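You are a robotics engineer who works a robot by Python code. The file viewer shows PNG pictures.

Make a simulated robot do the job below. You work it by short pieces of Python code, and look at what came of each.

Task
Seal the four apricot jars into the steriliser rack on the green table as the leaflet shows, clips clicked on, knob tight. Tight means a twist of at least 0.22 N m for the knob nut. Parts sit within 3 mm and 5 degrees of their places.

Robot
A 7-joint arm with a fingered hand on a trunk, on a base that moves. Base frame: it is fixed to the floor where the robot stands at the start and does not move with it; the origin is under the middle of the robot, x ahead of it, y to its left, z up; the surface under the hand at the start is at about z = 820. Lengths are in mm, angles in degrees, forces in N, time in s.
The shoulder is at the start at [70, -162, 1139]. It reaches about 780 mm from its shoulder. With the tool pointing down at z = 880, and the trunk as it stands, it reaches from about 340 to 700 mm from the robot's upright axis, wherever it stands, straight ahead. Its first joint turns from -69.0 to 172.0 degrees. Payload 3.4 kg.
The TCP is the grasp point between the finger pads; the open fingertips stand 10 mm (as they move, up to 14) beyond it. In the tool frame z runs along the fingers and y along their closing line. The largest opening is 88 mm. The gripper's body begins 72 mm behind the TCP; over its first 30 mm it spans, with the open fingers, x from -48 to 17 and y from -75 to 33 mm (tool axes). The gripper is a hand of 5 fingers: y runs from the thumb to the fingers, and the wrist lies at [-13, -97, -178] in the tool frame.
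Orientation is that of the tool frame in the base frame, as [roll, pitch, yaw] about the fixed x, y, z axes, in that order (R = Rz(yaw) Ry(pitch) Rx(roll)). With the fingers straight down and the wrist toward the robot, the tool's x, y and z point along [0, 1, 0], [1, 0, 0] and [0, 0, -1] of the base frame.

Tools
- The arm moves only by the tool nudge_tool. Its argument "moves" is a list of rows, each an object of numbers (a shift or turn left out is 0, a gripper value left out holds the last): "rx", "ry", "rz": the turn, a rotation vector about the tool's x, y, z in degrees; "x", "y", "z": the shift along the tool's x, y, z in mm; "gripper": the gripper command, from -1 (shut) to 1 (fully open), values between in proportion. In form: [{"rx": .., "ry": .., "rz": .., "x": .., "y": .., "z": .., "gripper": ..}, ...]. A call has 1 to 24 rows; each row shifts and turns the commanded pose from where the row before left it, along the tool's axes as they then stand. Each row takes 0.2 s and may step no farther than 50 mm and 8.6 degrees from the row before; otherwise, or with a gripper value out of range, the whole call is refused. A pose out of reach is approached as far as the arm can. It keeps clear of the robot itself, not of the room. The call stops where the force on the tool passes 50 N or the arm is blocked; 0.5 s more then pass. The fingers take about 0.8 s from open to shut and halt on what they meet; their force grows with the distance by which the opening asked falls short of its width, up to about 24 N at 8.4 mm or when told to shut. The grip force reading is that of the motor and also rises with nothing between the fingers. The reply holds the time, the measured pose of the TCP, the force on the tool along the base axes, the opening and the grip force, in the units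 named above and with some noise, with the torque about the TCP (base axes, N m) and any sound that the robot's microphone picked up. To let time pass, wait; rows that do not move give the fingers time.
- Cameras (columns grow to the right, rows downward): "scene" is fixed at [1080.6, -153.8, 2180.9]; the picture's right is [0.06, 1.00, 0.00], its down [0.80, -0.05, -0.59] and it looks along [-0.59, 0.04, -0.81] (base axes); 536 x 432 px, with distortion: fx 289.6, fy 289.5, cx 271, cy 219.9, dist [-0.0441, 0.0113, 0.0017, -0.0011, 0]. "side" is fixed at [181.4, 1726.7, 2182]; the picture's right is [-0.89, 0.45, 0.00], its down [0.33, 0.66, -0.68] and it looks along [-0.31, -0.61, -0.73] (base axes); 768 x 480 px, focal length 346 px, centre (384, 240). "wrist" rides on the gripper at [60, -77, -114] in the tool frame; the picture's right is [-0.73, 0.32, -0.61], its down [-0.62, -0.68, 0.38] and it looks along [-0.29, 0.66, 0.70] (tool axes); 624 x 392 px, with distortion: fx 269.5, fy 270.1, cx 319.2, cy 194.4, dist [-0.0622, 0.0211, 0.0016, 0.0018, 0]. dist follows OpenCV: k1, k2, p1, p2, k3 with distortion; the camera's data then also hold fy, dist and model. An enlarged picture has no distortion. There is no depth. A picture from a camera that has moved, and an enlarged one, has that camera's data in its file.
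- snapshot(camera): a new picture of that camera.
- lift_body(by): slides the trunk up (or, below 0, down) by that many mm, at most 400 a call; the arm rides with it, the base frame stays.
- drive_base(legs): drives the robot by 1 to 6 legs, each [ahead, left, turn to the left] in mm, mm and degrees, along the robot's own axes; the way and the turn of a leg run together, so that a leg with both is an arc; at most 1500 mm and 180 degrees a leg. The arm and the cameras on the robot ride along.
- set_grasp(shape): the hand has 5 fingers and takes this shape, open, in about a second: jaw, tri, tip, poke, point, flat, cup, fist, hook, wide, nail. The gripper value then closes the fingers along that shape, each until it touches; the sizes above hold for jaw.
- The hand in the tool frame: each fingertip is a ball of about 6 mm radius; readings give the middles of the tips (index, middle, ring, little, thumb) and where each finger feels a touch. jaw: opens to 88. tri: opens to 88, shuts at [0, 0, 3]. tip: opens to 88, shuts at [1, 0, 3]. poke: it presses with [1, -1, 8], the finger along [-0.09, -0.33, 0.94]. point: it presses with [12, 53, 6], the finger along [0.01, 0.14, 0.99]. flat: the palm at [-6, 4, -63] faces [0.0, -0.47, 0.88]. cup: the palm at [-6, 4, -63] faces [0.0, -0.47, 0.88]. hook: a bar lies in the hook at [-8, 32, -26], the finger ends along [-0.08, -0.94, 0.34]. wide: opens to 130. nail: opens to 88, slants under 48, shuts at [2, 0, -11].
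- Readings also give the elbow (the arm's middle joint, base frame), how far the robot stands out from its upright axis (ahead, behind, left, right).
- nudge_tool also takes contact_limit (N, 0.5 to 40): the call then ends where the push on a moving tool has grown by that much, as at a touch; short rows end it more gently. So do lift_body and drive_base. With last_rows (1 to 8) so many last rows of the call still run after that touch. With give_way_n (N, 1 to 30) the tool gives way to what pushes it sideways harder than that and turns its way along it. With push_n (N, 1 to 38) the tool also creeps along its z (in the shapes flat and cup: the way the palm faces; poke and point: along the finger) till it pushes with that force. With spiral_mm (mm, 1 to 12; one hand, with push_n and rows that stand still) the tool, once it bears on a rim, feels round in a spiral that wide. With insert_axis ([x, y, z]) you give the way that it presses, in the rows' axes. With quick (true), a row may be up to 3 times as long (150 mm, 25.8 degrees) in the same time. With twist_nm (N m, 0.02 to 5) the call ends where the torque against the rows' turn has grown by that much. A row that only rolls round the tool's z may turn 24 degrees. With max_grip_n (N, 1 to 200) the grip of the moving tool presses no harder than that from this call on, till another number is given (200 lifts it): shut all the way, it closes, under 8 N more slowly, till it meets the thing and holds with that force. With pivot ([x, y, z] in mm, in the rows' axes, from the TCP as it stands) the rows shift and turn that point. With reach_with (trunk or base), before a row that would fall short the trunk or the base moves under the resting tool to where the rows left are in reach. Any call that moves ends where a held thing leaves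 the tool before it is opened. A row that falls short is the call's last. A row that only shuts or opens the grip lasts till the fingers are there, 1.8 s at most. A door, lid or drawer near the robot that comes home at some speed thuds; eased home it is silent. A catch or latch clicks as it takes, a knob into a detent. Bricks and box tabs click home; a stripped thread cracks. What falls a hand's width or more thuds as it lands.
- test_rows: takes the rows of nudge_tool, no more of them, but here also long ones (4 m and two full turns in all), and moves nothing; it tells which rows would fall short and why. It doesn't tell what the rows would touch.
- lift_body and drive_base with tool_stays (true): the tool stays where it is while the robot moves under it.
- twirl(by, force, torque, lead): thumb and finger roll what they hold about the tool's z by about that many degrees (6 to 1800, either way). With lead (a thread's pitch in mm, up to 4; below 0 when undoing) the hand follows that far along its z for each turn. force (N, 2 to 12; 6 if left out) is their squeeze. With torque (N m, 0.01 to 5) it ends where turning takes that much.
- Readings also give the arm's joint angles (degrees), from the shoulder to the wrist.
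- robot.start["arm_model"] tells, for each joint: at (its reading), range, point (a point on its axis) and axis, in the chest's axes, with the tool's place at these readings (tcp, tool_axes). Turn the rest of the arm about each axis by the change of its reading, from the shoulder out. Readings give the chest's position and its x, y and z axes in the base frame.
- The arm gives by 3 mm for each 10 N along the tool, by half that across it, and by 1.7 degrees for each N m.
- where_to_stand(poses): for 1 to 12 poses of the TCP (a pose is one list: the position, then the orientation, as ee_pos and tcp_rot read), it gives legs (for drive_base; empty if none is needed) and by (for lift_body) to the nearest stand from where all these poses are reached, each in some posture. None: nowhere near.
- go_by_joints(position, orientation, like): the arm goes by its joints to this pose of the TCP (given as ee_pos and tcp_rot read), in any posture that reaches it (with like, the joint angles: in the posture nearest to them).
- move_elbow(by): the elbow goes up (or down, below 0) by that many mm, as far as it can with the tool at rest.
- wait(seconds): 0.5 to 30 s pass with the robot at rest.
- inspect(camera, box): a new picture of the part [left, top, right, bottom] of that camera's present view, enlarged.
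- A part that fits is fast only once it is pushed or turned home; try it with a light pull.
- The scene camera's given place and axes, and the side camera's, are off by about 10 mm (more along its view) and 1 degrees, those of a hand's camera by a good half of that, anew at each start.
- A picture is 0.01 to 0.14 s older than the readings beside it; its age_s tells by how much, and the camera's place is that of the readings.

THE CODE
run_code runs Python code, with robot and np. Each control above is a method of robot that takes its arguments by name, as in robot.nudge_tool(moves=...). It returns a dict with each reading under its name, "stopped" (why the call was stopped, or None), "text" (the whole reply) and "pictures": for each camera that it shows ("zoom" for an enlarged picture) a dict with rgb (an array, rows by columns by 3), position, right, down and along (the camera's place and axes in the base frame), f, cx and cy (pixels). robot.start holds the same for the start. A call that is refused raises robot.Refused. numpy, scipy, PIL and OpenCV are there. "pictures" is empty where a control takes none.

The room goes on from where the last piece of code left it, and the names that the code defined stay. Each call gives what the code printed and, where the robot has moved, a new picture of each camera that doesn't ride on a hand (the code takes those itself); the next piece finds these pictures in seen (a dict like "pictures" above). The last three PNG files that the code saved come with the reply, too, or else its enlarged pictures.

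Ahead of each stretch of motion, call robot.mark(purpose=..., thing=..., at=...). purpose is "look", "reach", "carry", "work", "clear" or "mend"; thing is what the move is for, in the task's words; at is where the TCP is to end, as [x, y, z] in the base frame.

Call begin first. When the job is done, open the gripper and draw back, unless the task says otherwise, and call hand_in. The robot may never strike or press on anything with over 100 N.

Request:
begin()

```text
The code runs in /workdir/runs/start0.
t: 0.0
ee_pos: [502.1, -222.3, 1127.9]
tcp_rot: [-180.0, -0.1, 90.0]
force: [0.5, 0.7, 0.6]
ft_torque: [0.01, -0.02, 0.02]
gripper_width: 87.6
grasp_force: 0.1
shape: jaw
fingertips: [[5.1, 48.9, 1.2], [-8.6, 49.1, 2.5], [-23.5, 50.2, 0.4], [-35.9, 48.3, -15.5], [1.0, -49.5, 0.5]]
joint angles: [120.8, 59.2, -95.5, 108.9, -96.6, 80.9, -129.6]
elbow: [227.6, -411.9, 1231.0]
trunk travel left (down, up): [-625.0, 315.0]
robot x, y, heading: [1.1, -3.1, -0.2]
stands out: [565.0, 261.0, 261.0, 481.0]
chest position: [-0.1, -2.1, 1139.0]
chest axes: [[1.0, 0.0, -0.0006], [0.0, 1.0, 0.002], [0.0006, -0.002, 1.0]]
at 0 s; pictures: scene, side
```

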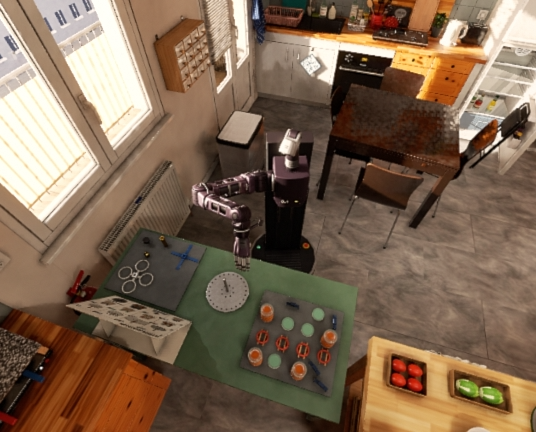

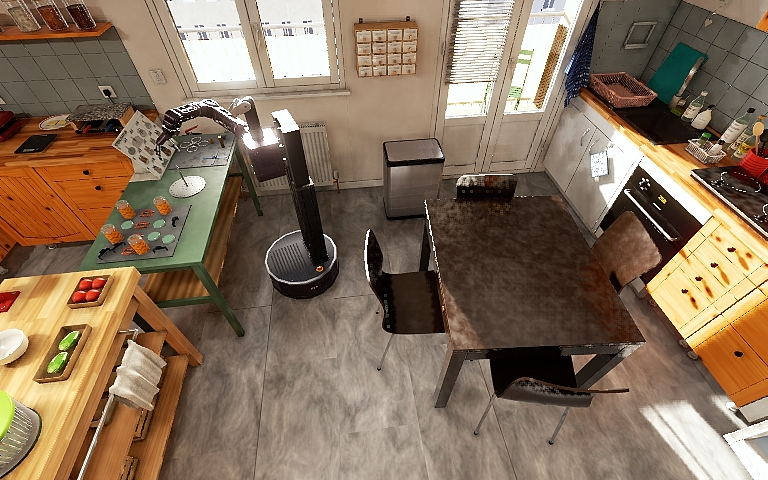

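```python
from PIL import Image
import numpy as np
print(robot.start.keys())
print(robot.start['arm_model'])
def save(p,name,scale=1):
    im=Image.fromarray(p['rgb'].astype(np.uint8))
    if scale!=1: im=im.resize((int(im.width*scale),int(im.height*scale)),Image.LANCZOS)
    im.save(name)
r=robot.inspect(camera='scene',box=[235,280,350,400]); save(r['pictures']['zoom'],'a.png'); print({k:v for k,v in r['pictures']['zoom'].items() if k!='rgb'}, r['pictures']['zoom']['rgb'].shape)
r=robot.inspect(camera='scene',box=[100,220,260,320]); save(r['pictures']['zoom'],'b.png')
r=robot.inspect(camera='side',box=[105,105,185,185]); save(r['pictures']['zoom'],'c.png')
```

```text
dict_keys(['stopped', 'text', 't', 'ee_pos', 'tcp_rot', 'force', 'ft_torque', 'gripper_width', 'grasp_force', 'shape', 'fingertips', 'joint angles', 'elbow', 'trunk travel left (down, up)', 'robot x, y, heading', 'stands out', 'chest position', 'chest axes', 'pictures', 'arm_model'])
{'at': [120.77, 59.16, -95.47, 108.88, -96.62, 80.85, -129.62], 'range': [[-66.0, 170.0], [-23.0, 147.0], [-147.0, 147.0], [2.0, 144.0], [-164.0, 164.0], [-81.0, 81.0], [-172.0, 172.0]], 'point': [[69.3, -92.8, 0.2], [69.3, -159.4, 0.4], [110.1, -238.9, 24.9], [227.7, -409.9, 92.1], [296.8, -364.7, 123.4], [403.0, -229.6, 167.8], [436.1, -229.7, 123.9]], 'axis': [[0.0, -1.0, 0.002], [0.512, -0.0017, -0.859], [0.4404, -0.858, 0.2642], [-0.4395, 0.0506, 0.8968], [0.5982, 0.7613, 0.2502], [-0.6149, 0.6363, -0.4658], [0.6024, -0.0022, -0.7982]], 'slides': [False, False, False, False, False, False, False], 'tcp': [500.0, -217.5, -10.0], 'tool_axes': [[-0.0001, 1.0, -0.0029], [1.0, 0.0001, 0.0007], [0.0007, -0.0029, -1.0]]}
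{'position': array([1080.6, -153.8, 2180.9]), 'right': array([0.0635, 0.998 , 0.    ]), 'down': array([ 0.8037, -0.0511, -0.5928]), 'along': array([-0.5916,  0.0376, -0.8053]), 'f': 1022.9, 'cx': 190.0, 'cy': -212.8, 'age_s': 0.118} (434, 536, 3)
at 0 s; pictures: a.png, b.png, c.png
```

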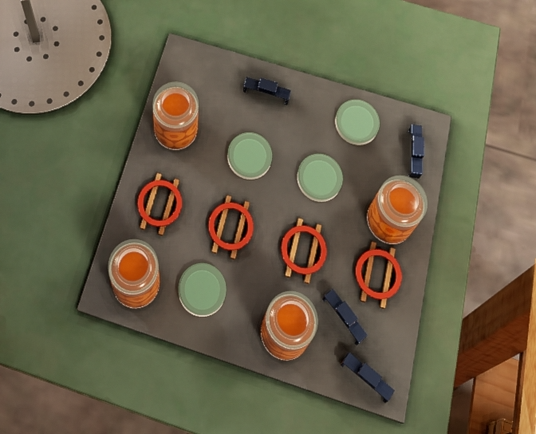

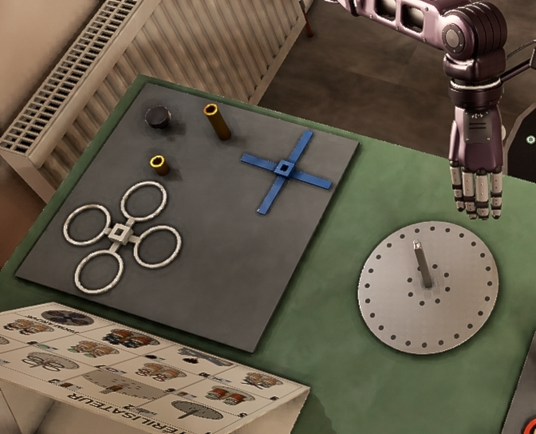

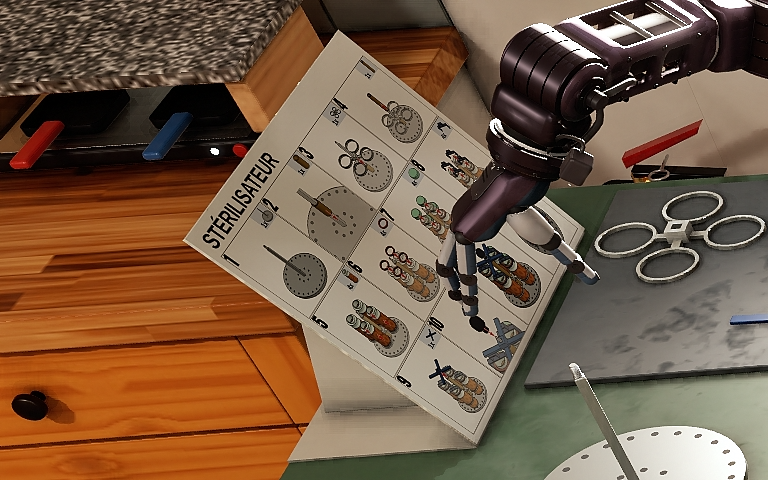

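```python
r=robot.snapshot(camera='wrist'); save(r['pictures']['wrist'],'a.png',2); print({k:v for k,v in r['pictures']['wrist'].items() if k!='rgb'})
r=robot.inspect(camera='side',box=[108,108,180,182]); 
r=robot.inspect(camera='side',box=[112,108,166,148]); save(r['pictures']['zoom'],'b.png',1.5)
r=robot.inspect(camera='side',box=[122,140,176,182]); save(r['pictures']['zoom'],'c.png',1.5)
```

```text
{'position': array([ 423.3, -162.2, 1240.8]), 'right': array([ 0.3236, -0.7267,  0.6058]), 'down': array([-0.6814, -0.6232, -0.3836]), 'along': array([ 0.6565, -0.2888, -0.697 ]), 'f': 269.5, 'cx': 319.2, 'cy': 194.4, 'fy': 270.1, 'dist': array([-0.0622,  0.0211,  0.0016,  0.0018,  0.    ]), 'model': 'radial', 'age_s': 0.024}
at 0 s; pictures: a.png, b.png, c.png
```

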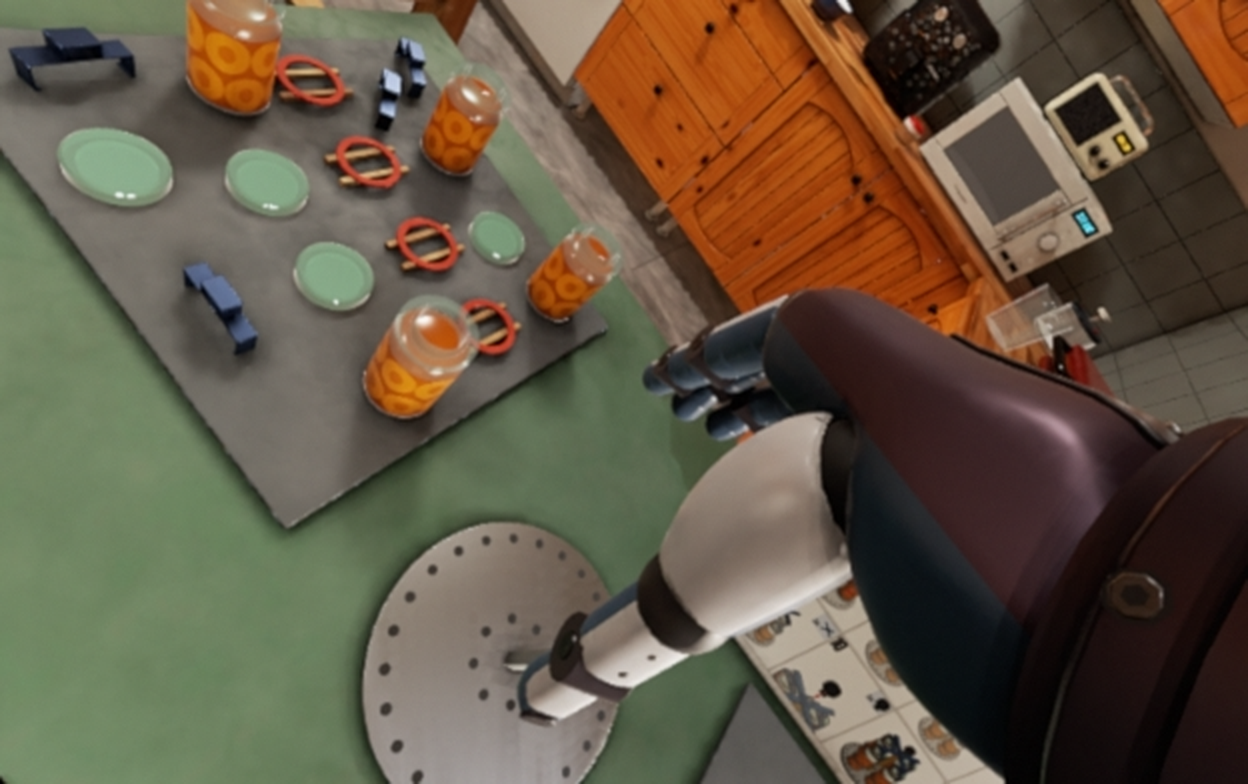

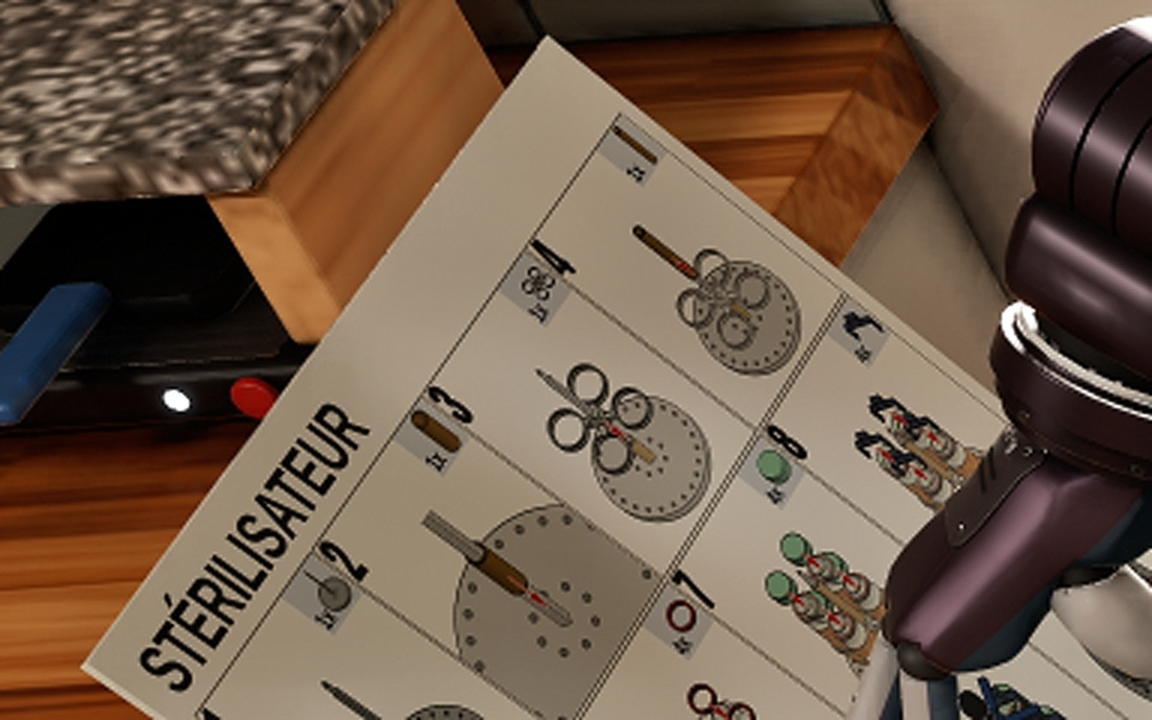

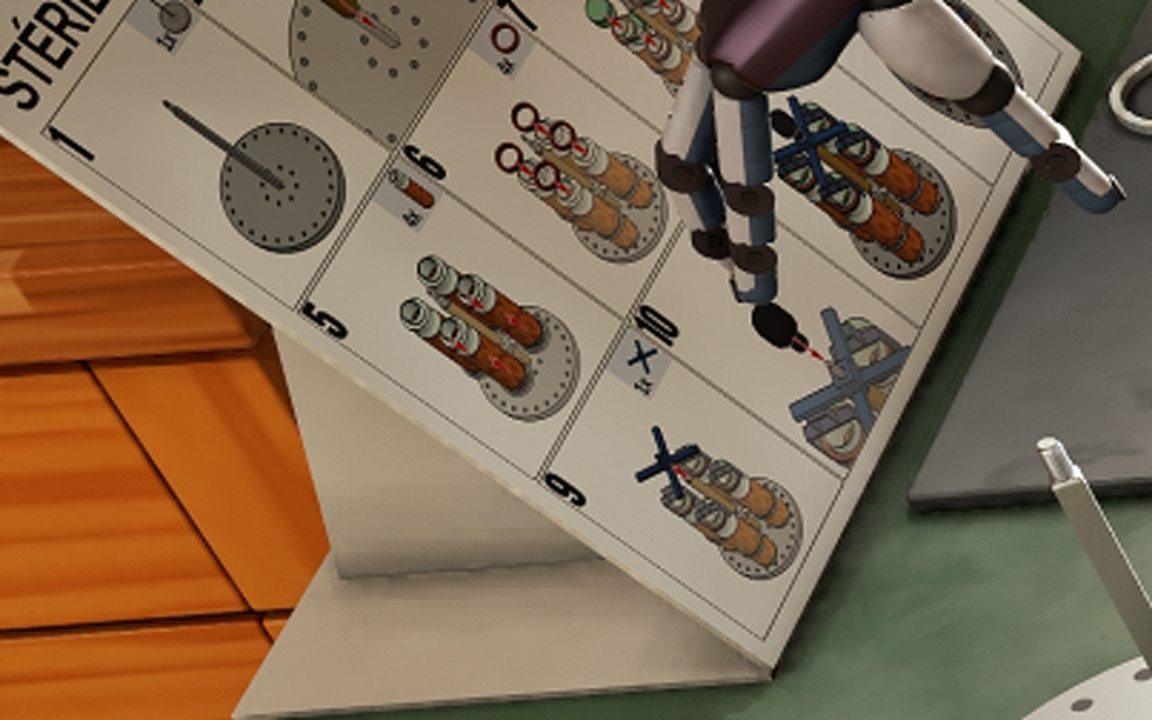

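```python
import cv2
def zoom(cam,box):
    return robot.inspect(camera=cam,box=[int(b) for b in box])['pictures']['zoom']
def ray(p,u,v):
    if 'dist' in p and p.get('dist') is not None:
        K=np.array([[p['f'],0,p['cx']],[0,p.get('fy',p['f']),p['cy']],[0,0,1]])
        x,y=cv2.undistortPointsIter(np.array([[[u,v]]],float),K,np.array(p['dist'],float),None,None,(3,50,1e-9))[0,0]
    else:
        x=(u-p['cx'])/p['f']; y=(v-p['cy'])/p['f']
    d=np.array(p['along'])+x*np.array(p['right'])+y*np.array(p['down'])
    return d/np.linalg.norm(d)
def onz(p,u,v,z):
    d=ray(p,u,v); o=np.array(p['position']); return o+d*(z-o[2])/d[2]
def proj(p,P):
    P=np.asarray(P,float); q=P-np.array(p['position'])
    Z=q@np.array(p['along']); x=q@np.array(p['right'])/Z; y=q@np.array(p['down'])/Z
    if 'dist' in p and p.get('dist') is not None:
        k1,k2,p1,p2,k3=p['dist']; r2=x*x+y*y; g=1+k1*r2+k2*r2*r2+k3*r2**3
        x,y=x*g+2*p1*x*y+p2*(r2+2*x*x), y*g+p1*(r2+2*y*y)+2*p2*x*y
    return np.stack([p['cx']+p['f']*x,p['cy']+p.get('fy',p['f'])*y],-1)
def tri(obs):
    A=np.zeros((3,3));b=np.zeros(3)
    for p,u,v in obs:
        d=ray(p,u,v);M=np.eye(3)-np.outer(d,d);A+=M;b+=M@np.array(p['position'])
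    X=np.linalg.solve(A,b)
    return X,[np.round(proj(p,X)-[u,v],1) for p,u,v in obs]
zs=zoom('side',[108,108,180,182]); save(zs,'a.png',1.5); print(zs['f'],zs['rgb'].shape)
zc=zoom('scene',[62,285,196,345]); save(zc,'b.png',2); print(zc['f'],zc['rgb'].shape)
```

```text
2244.2 (480, 768, 3)
1120.7 (434, 536, 3)
at 0 s; pictures: a.png, b.png
```

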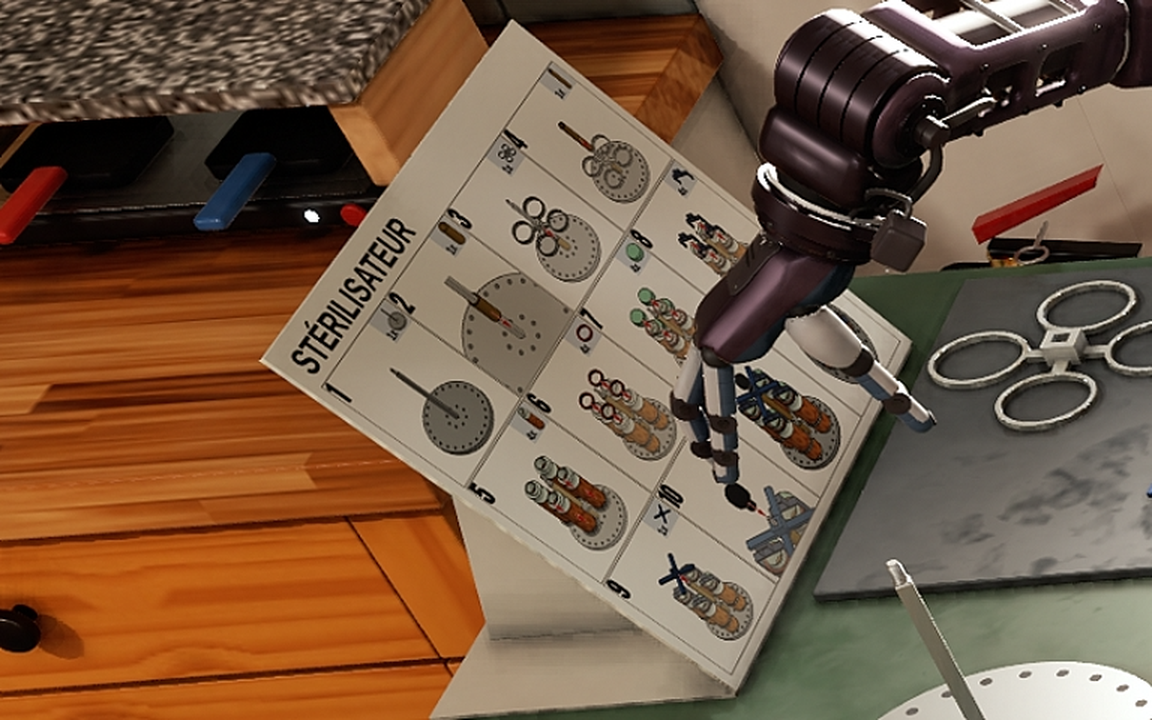

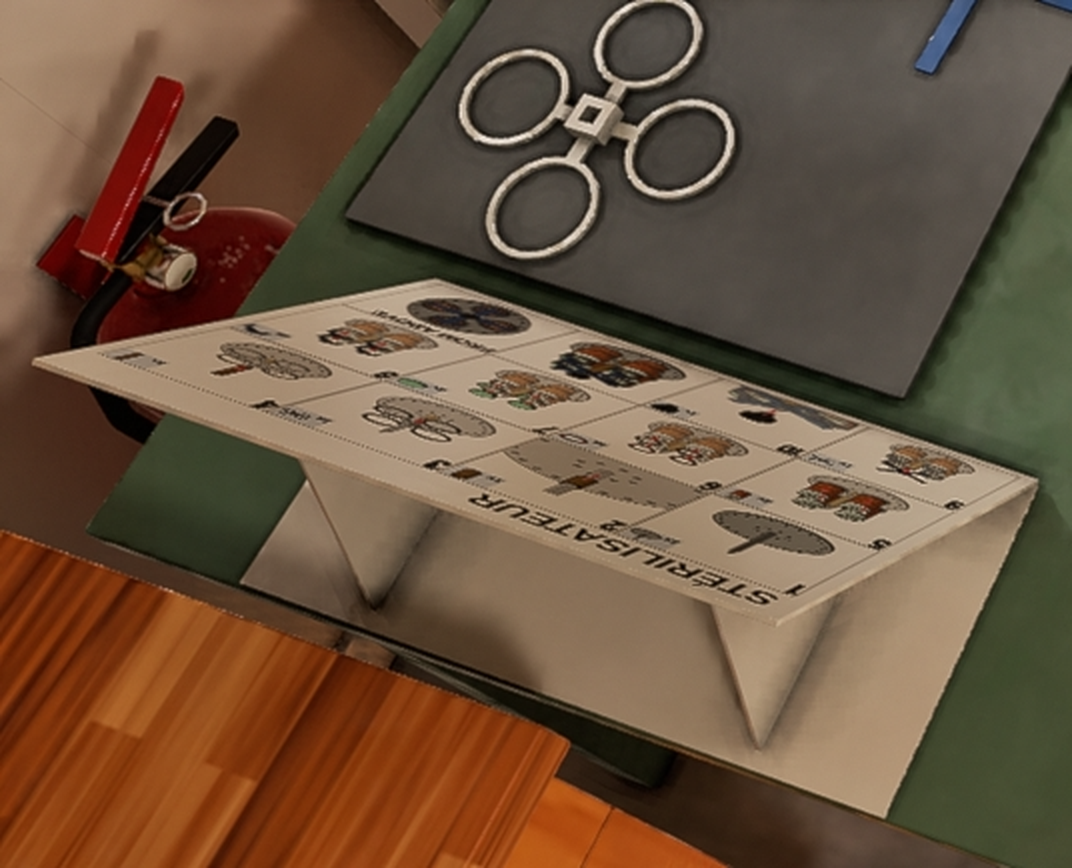

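```python
src_s=np.array([[261,360],[513,19],[911,342],[735,696]])/1.5
src_c=np.array([[776,625],[33,359],[437,279],[1037,478]])/2
C=[tri([(zs,*a),(zc,*b)]) for a,b in zip(src_s,src_c)]
for c in C: print(c)
LC=np.array([c[0] for c in C]); print([np.linalg.norm(LC[i]-LC[(i+1)%4]) for i in range(4)])
W,H=1400,1250
dst=np.array([[0,0],[W,0],[W,H],[0,H]],np.float32)
for z,s,n in((zs,src_s,'a.png'),(zc,src_c,'b.png')):
    M=cv2.getPerspectiveTransform(s.astype(np.float32),dst)
    Image.fromarray(cv2.warpPerspective(z['rgb'],M,(W,H),flags=cv2.INTER_CUBIC)).save(n)
z=zoom('wrist',[350,280,530,392]); save(z,'c.png',2)
```

```text
(array([ 790.38399306, -541.62955741, 1091.96577491]), [array([-0.8,  1. ]), array([-0.5, -1. ])])
(array([ 645.12531829, -922.48555393, 1100.30982526]), [array([0.1, 0.1]), array([-0.1,  0.1])])
(array([ 505.38463955, -873.89270322,  843.08298914]), [array([-0. ,  0.2]), array([-0.1, -0.1])])
(array([ 648.58678231, -492.86068934,  831.77908576]), [array([ 0.3, -0.2]), array([0.1, 0.3])])
[np.float64(407.70209203812084), np.float64(296.73956200106426), np.float64(407.2100533249119), np.float64(300.3031213218592)]
at 0 s; pictures: a.png, b.png, c.png
```

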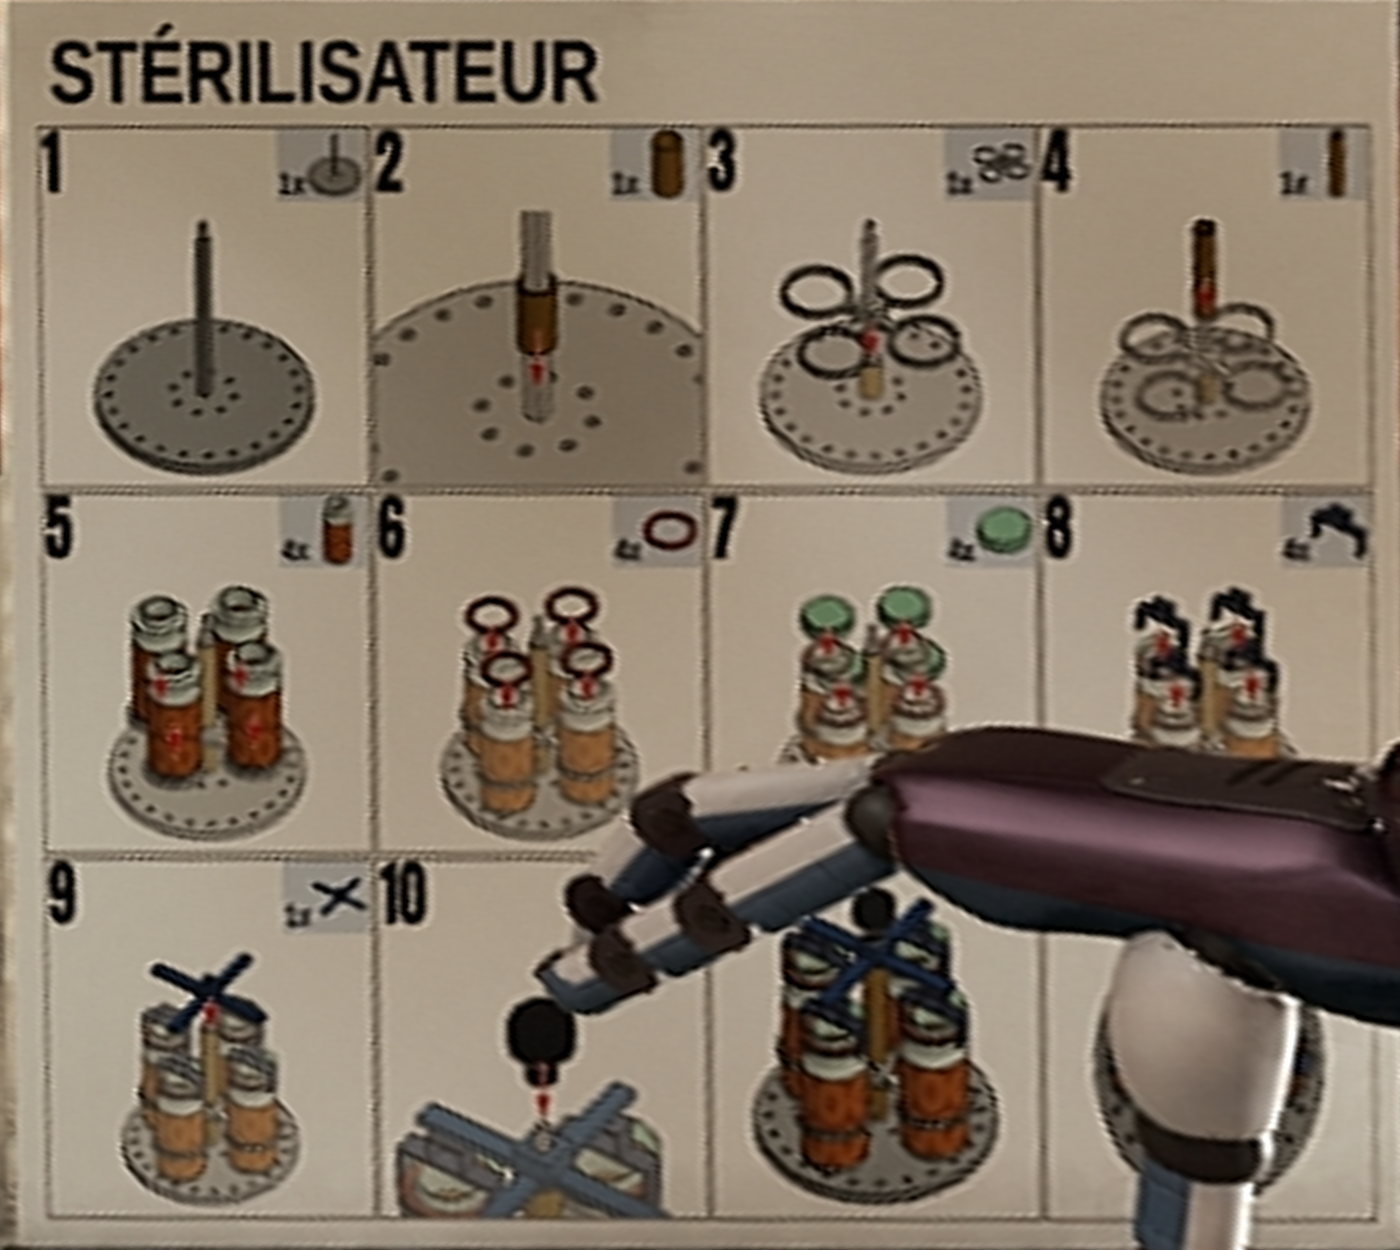

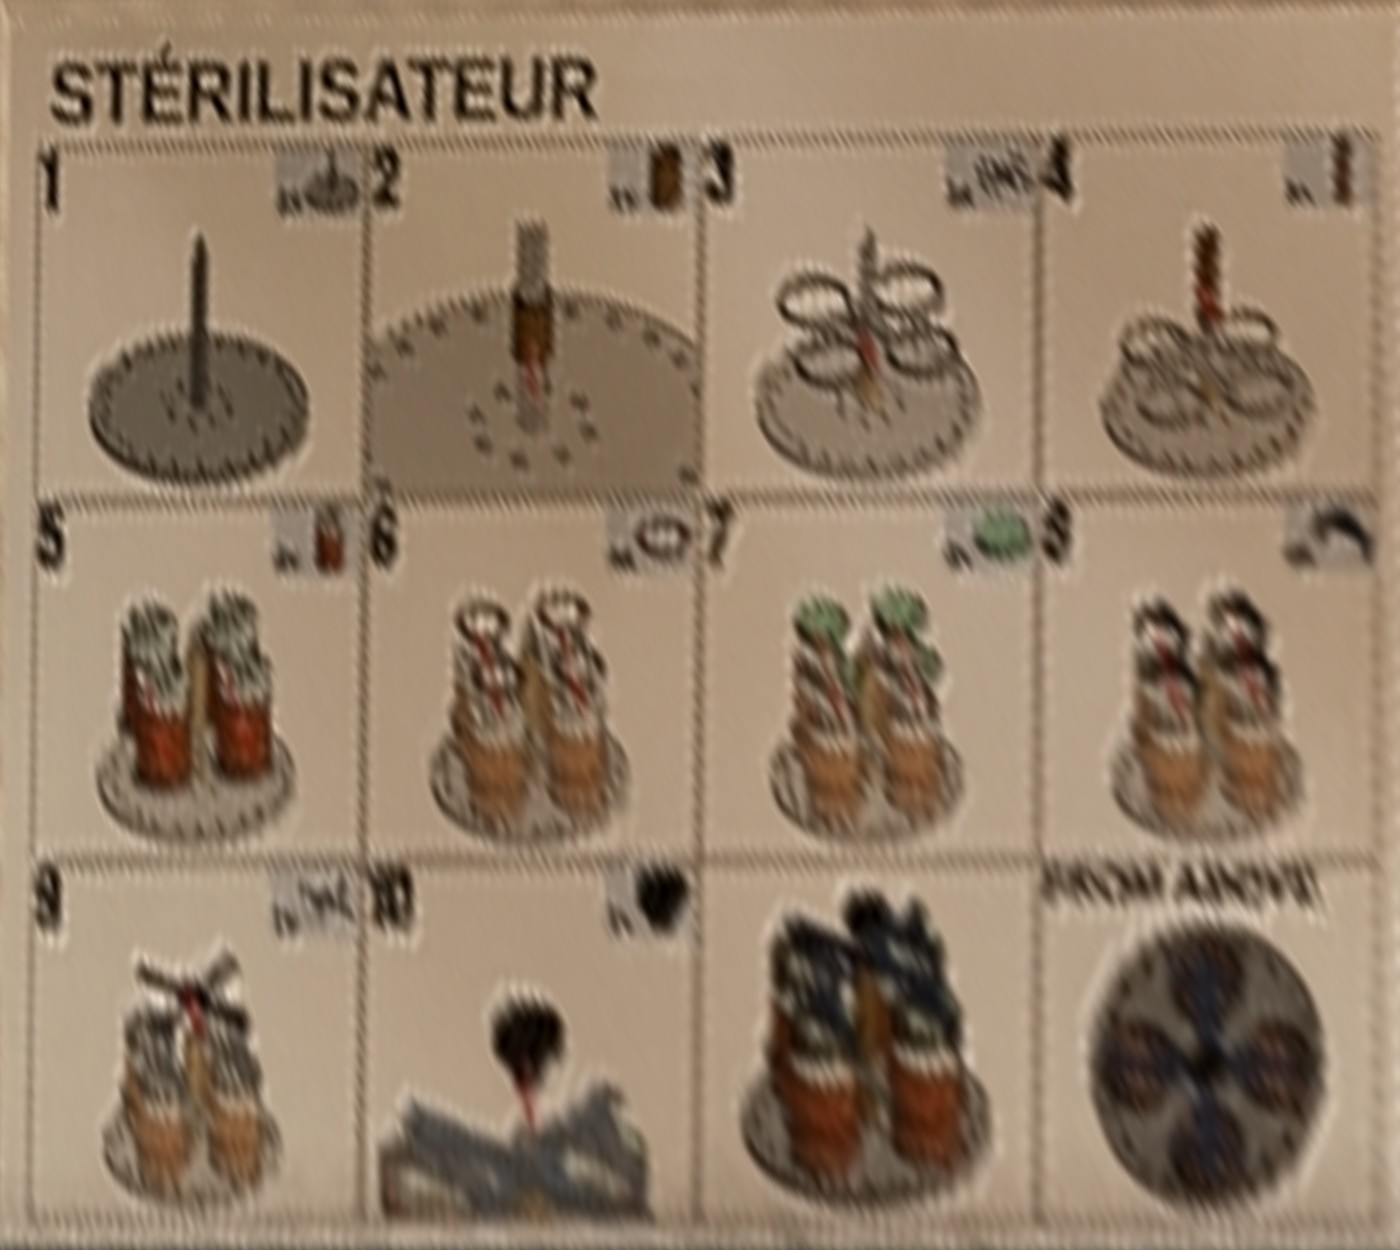

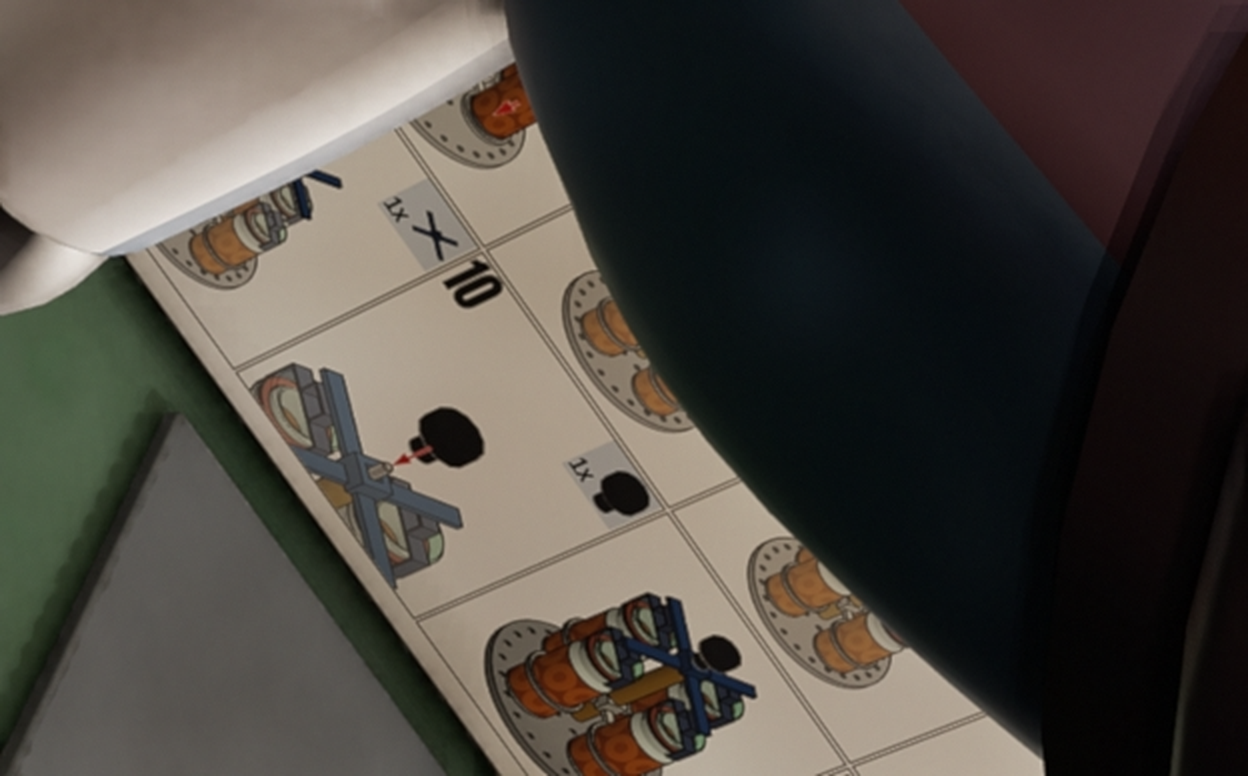

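```python
w0=robot.snapshot(camera='wrist')['pictures']['wrist']
z=zoom('wrist',[0,0,104,65]); save(z,'a.png',2)
z=zoom('wrist',[165,140,275,215]); save(z,'b.png',2)
z=zoom('wrist',[80,110,200,185]); save(z,'c.png',2)
```

```text
at 0 s; pictures: a.png, b.png, c.png
```

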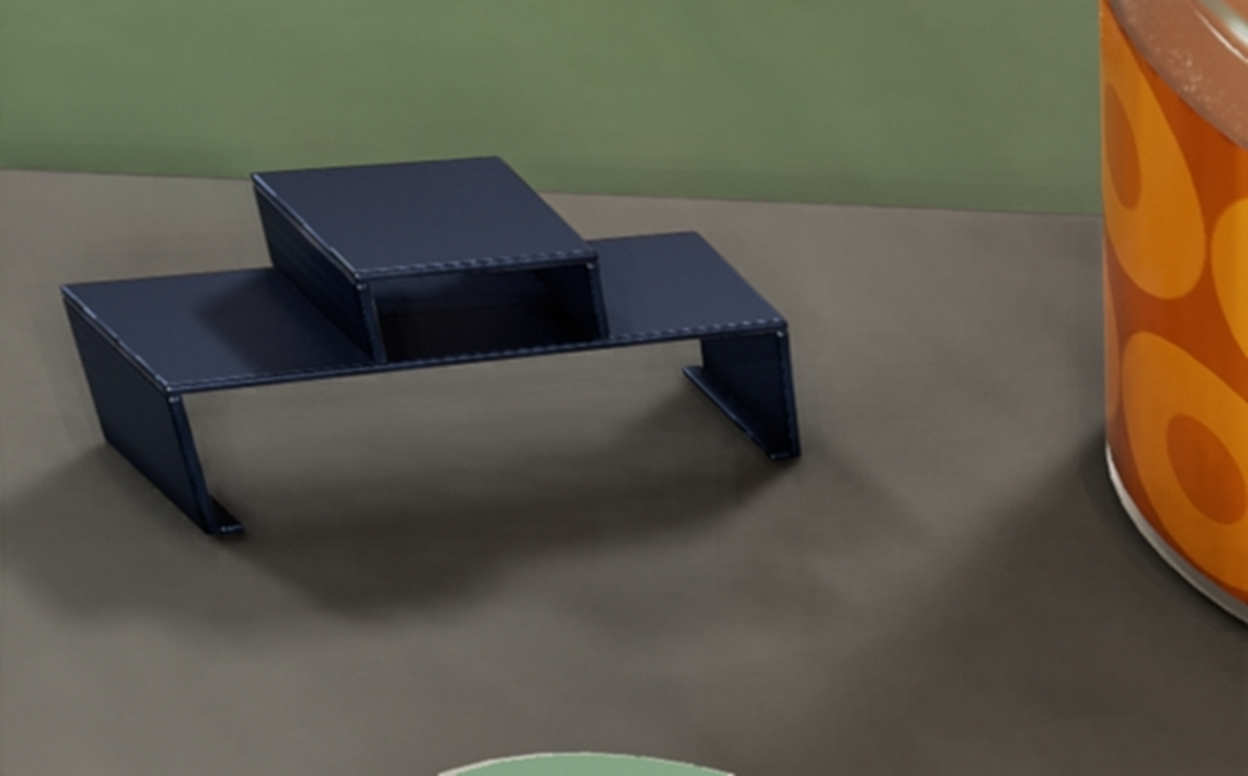

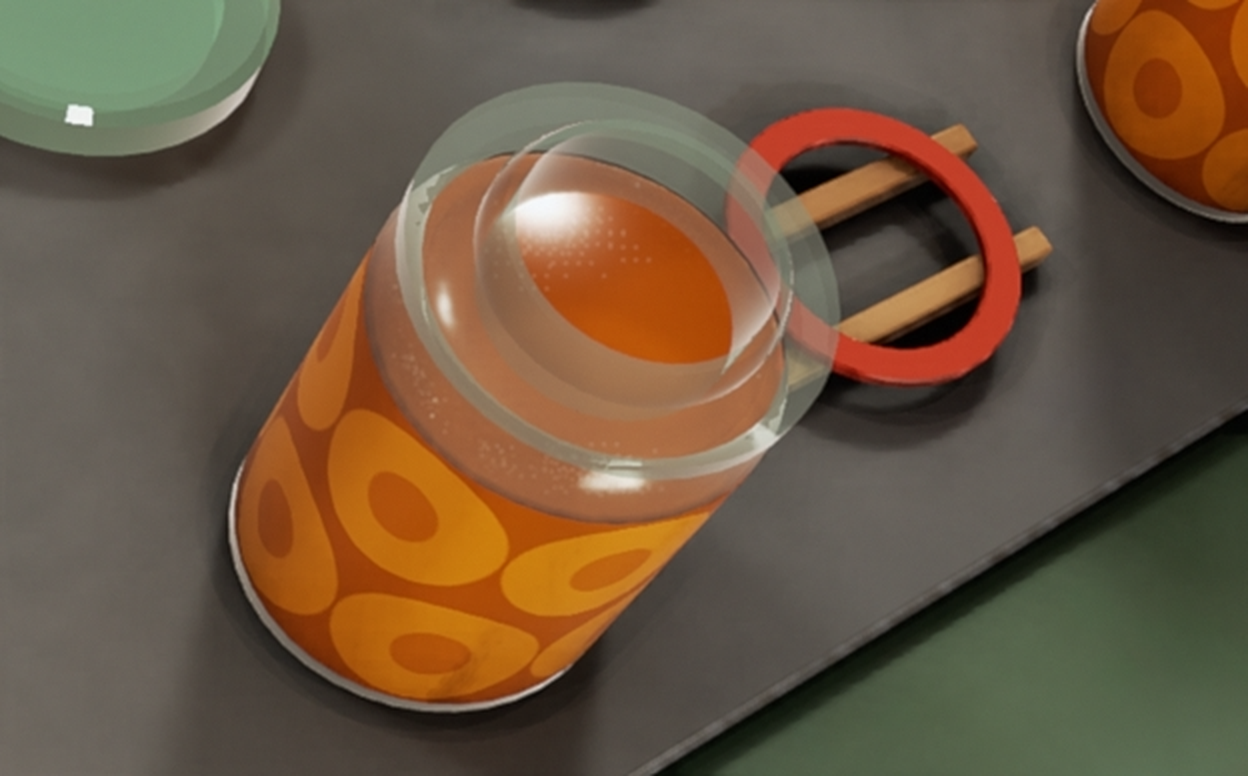

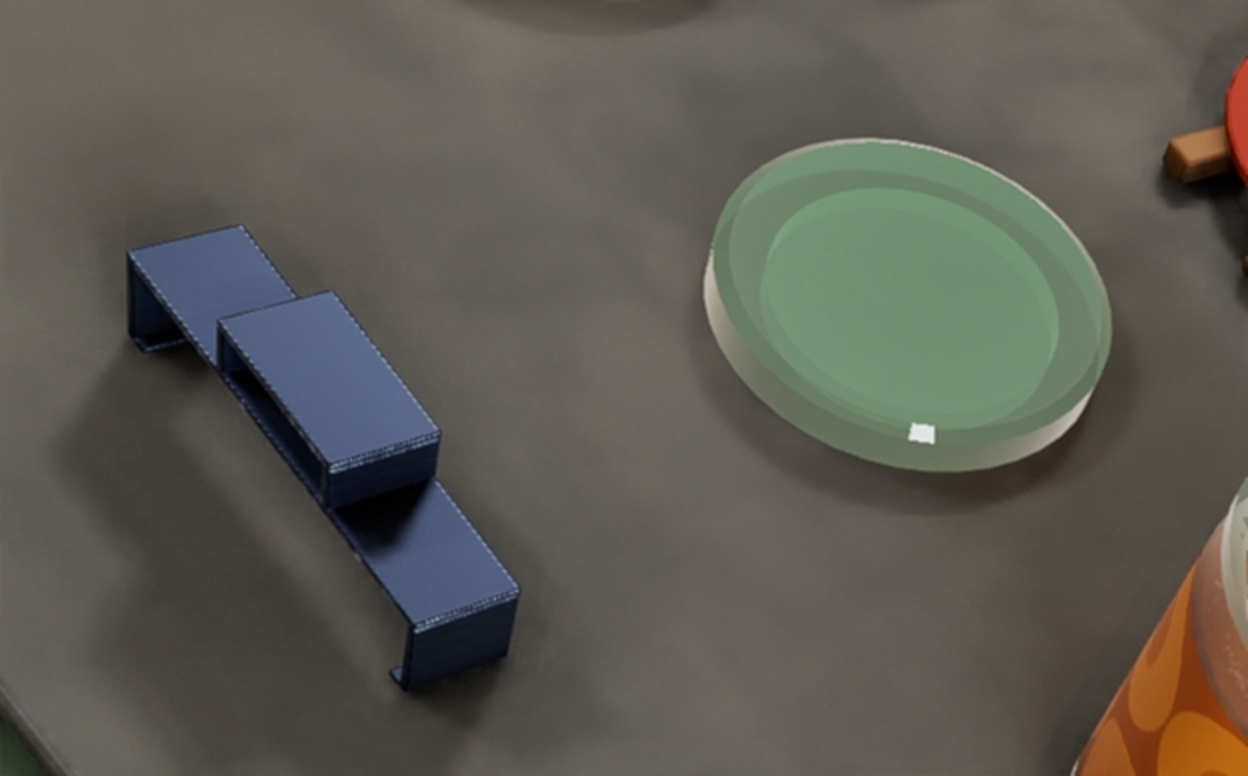

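```python
z=zoom('side',[160,128,240,200]); save(z,'a.png',2)
z=zoom('side',[90,190,200,268]); save(z,'b.png',2)
z=zoom('scene',[115,225,205,298]); save(z,'c.png',2.5)
```

```text
at 0 s; pictures: a.png, b.png, c.png
```

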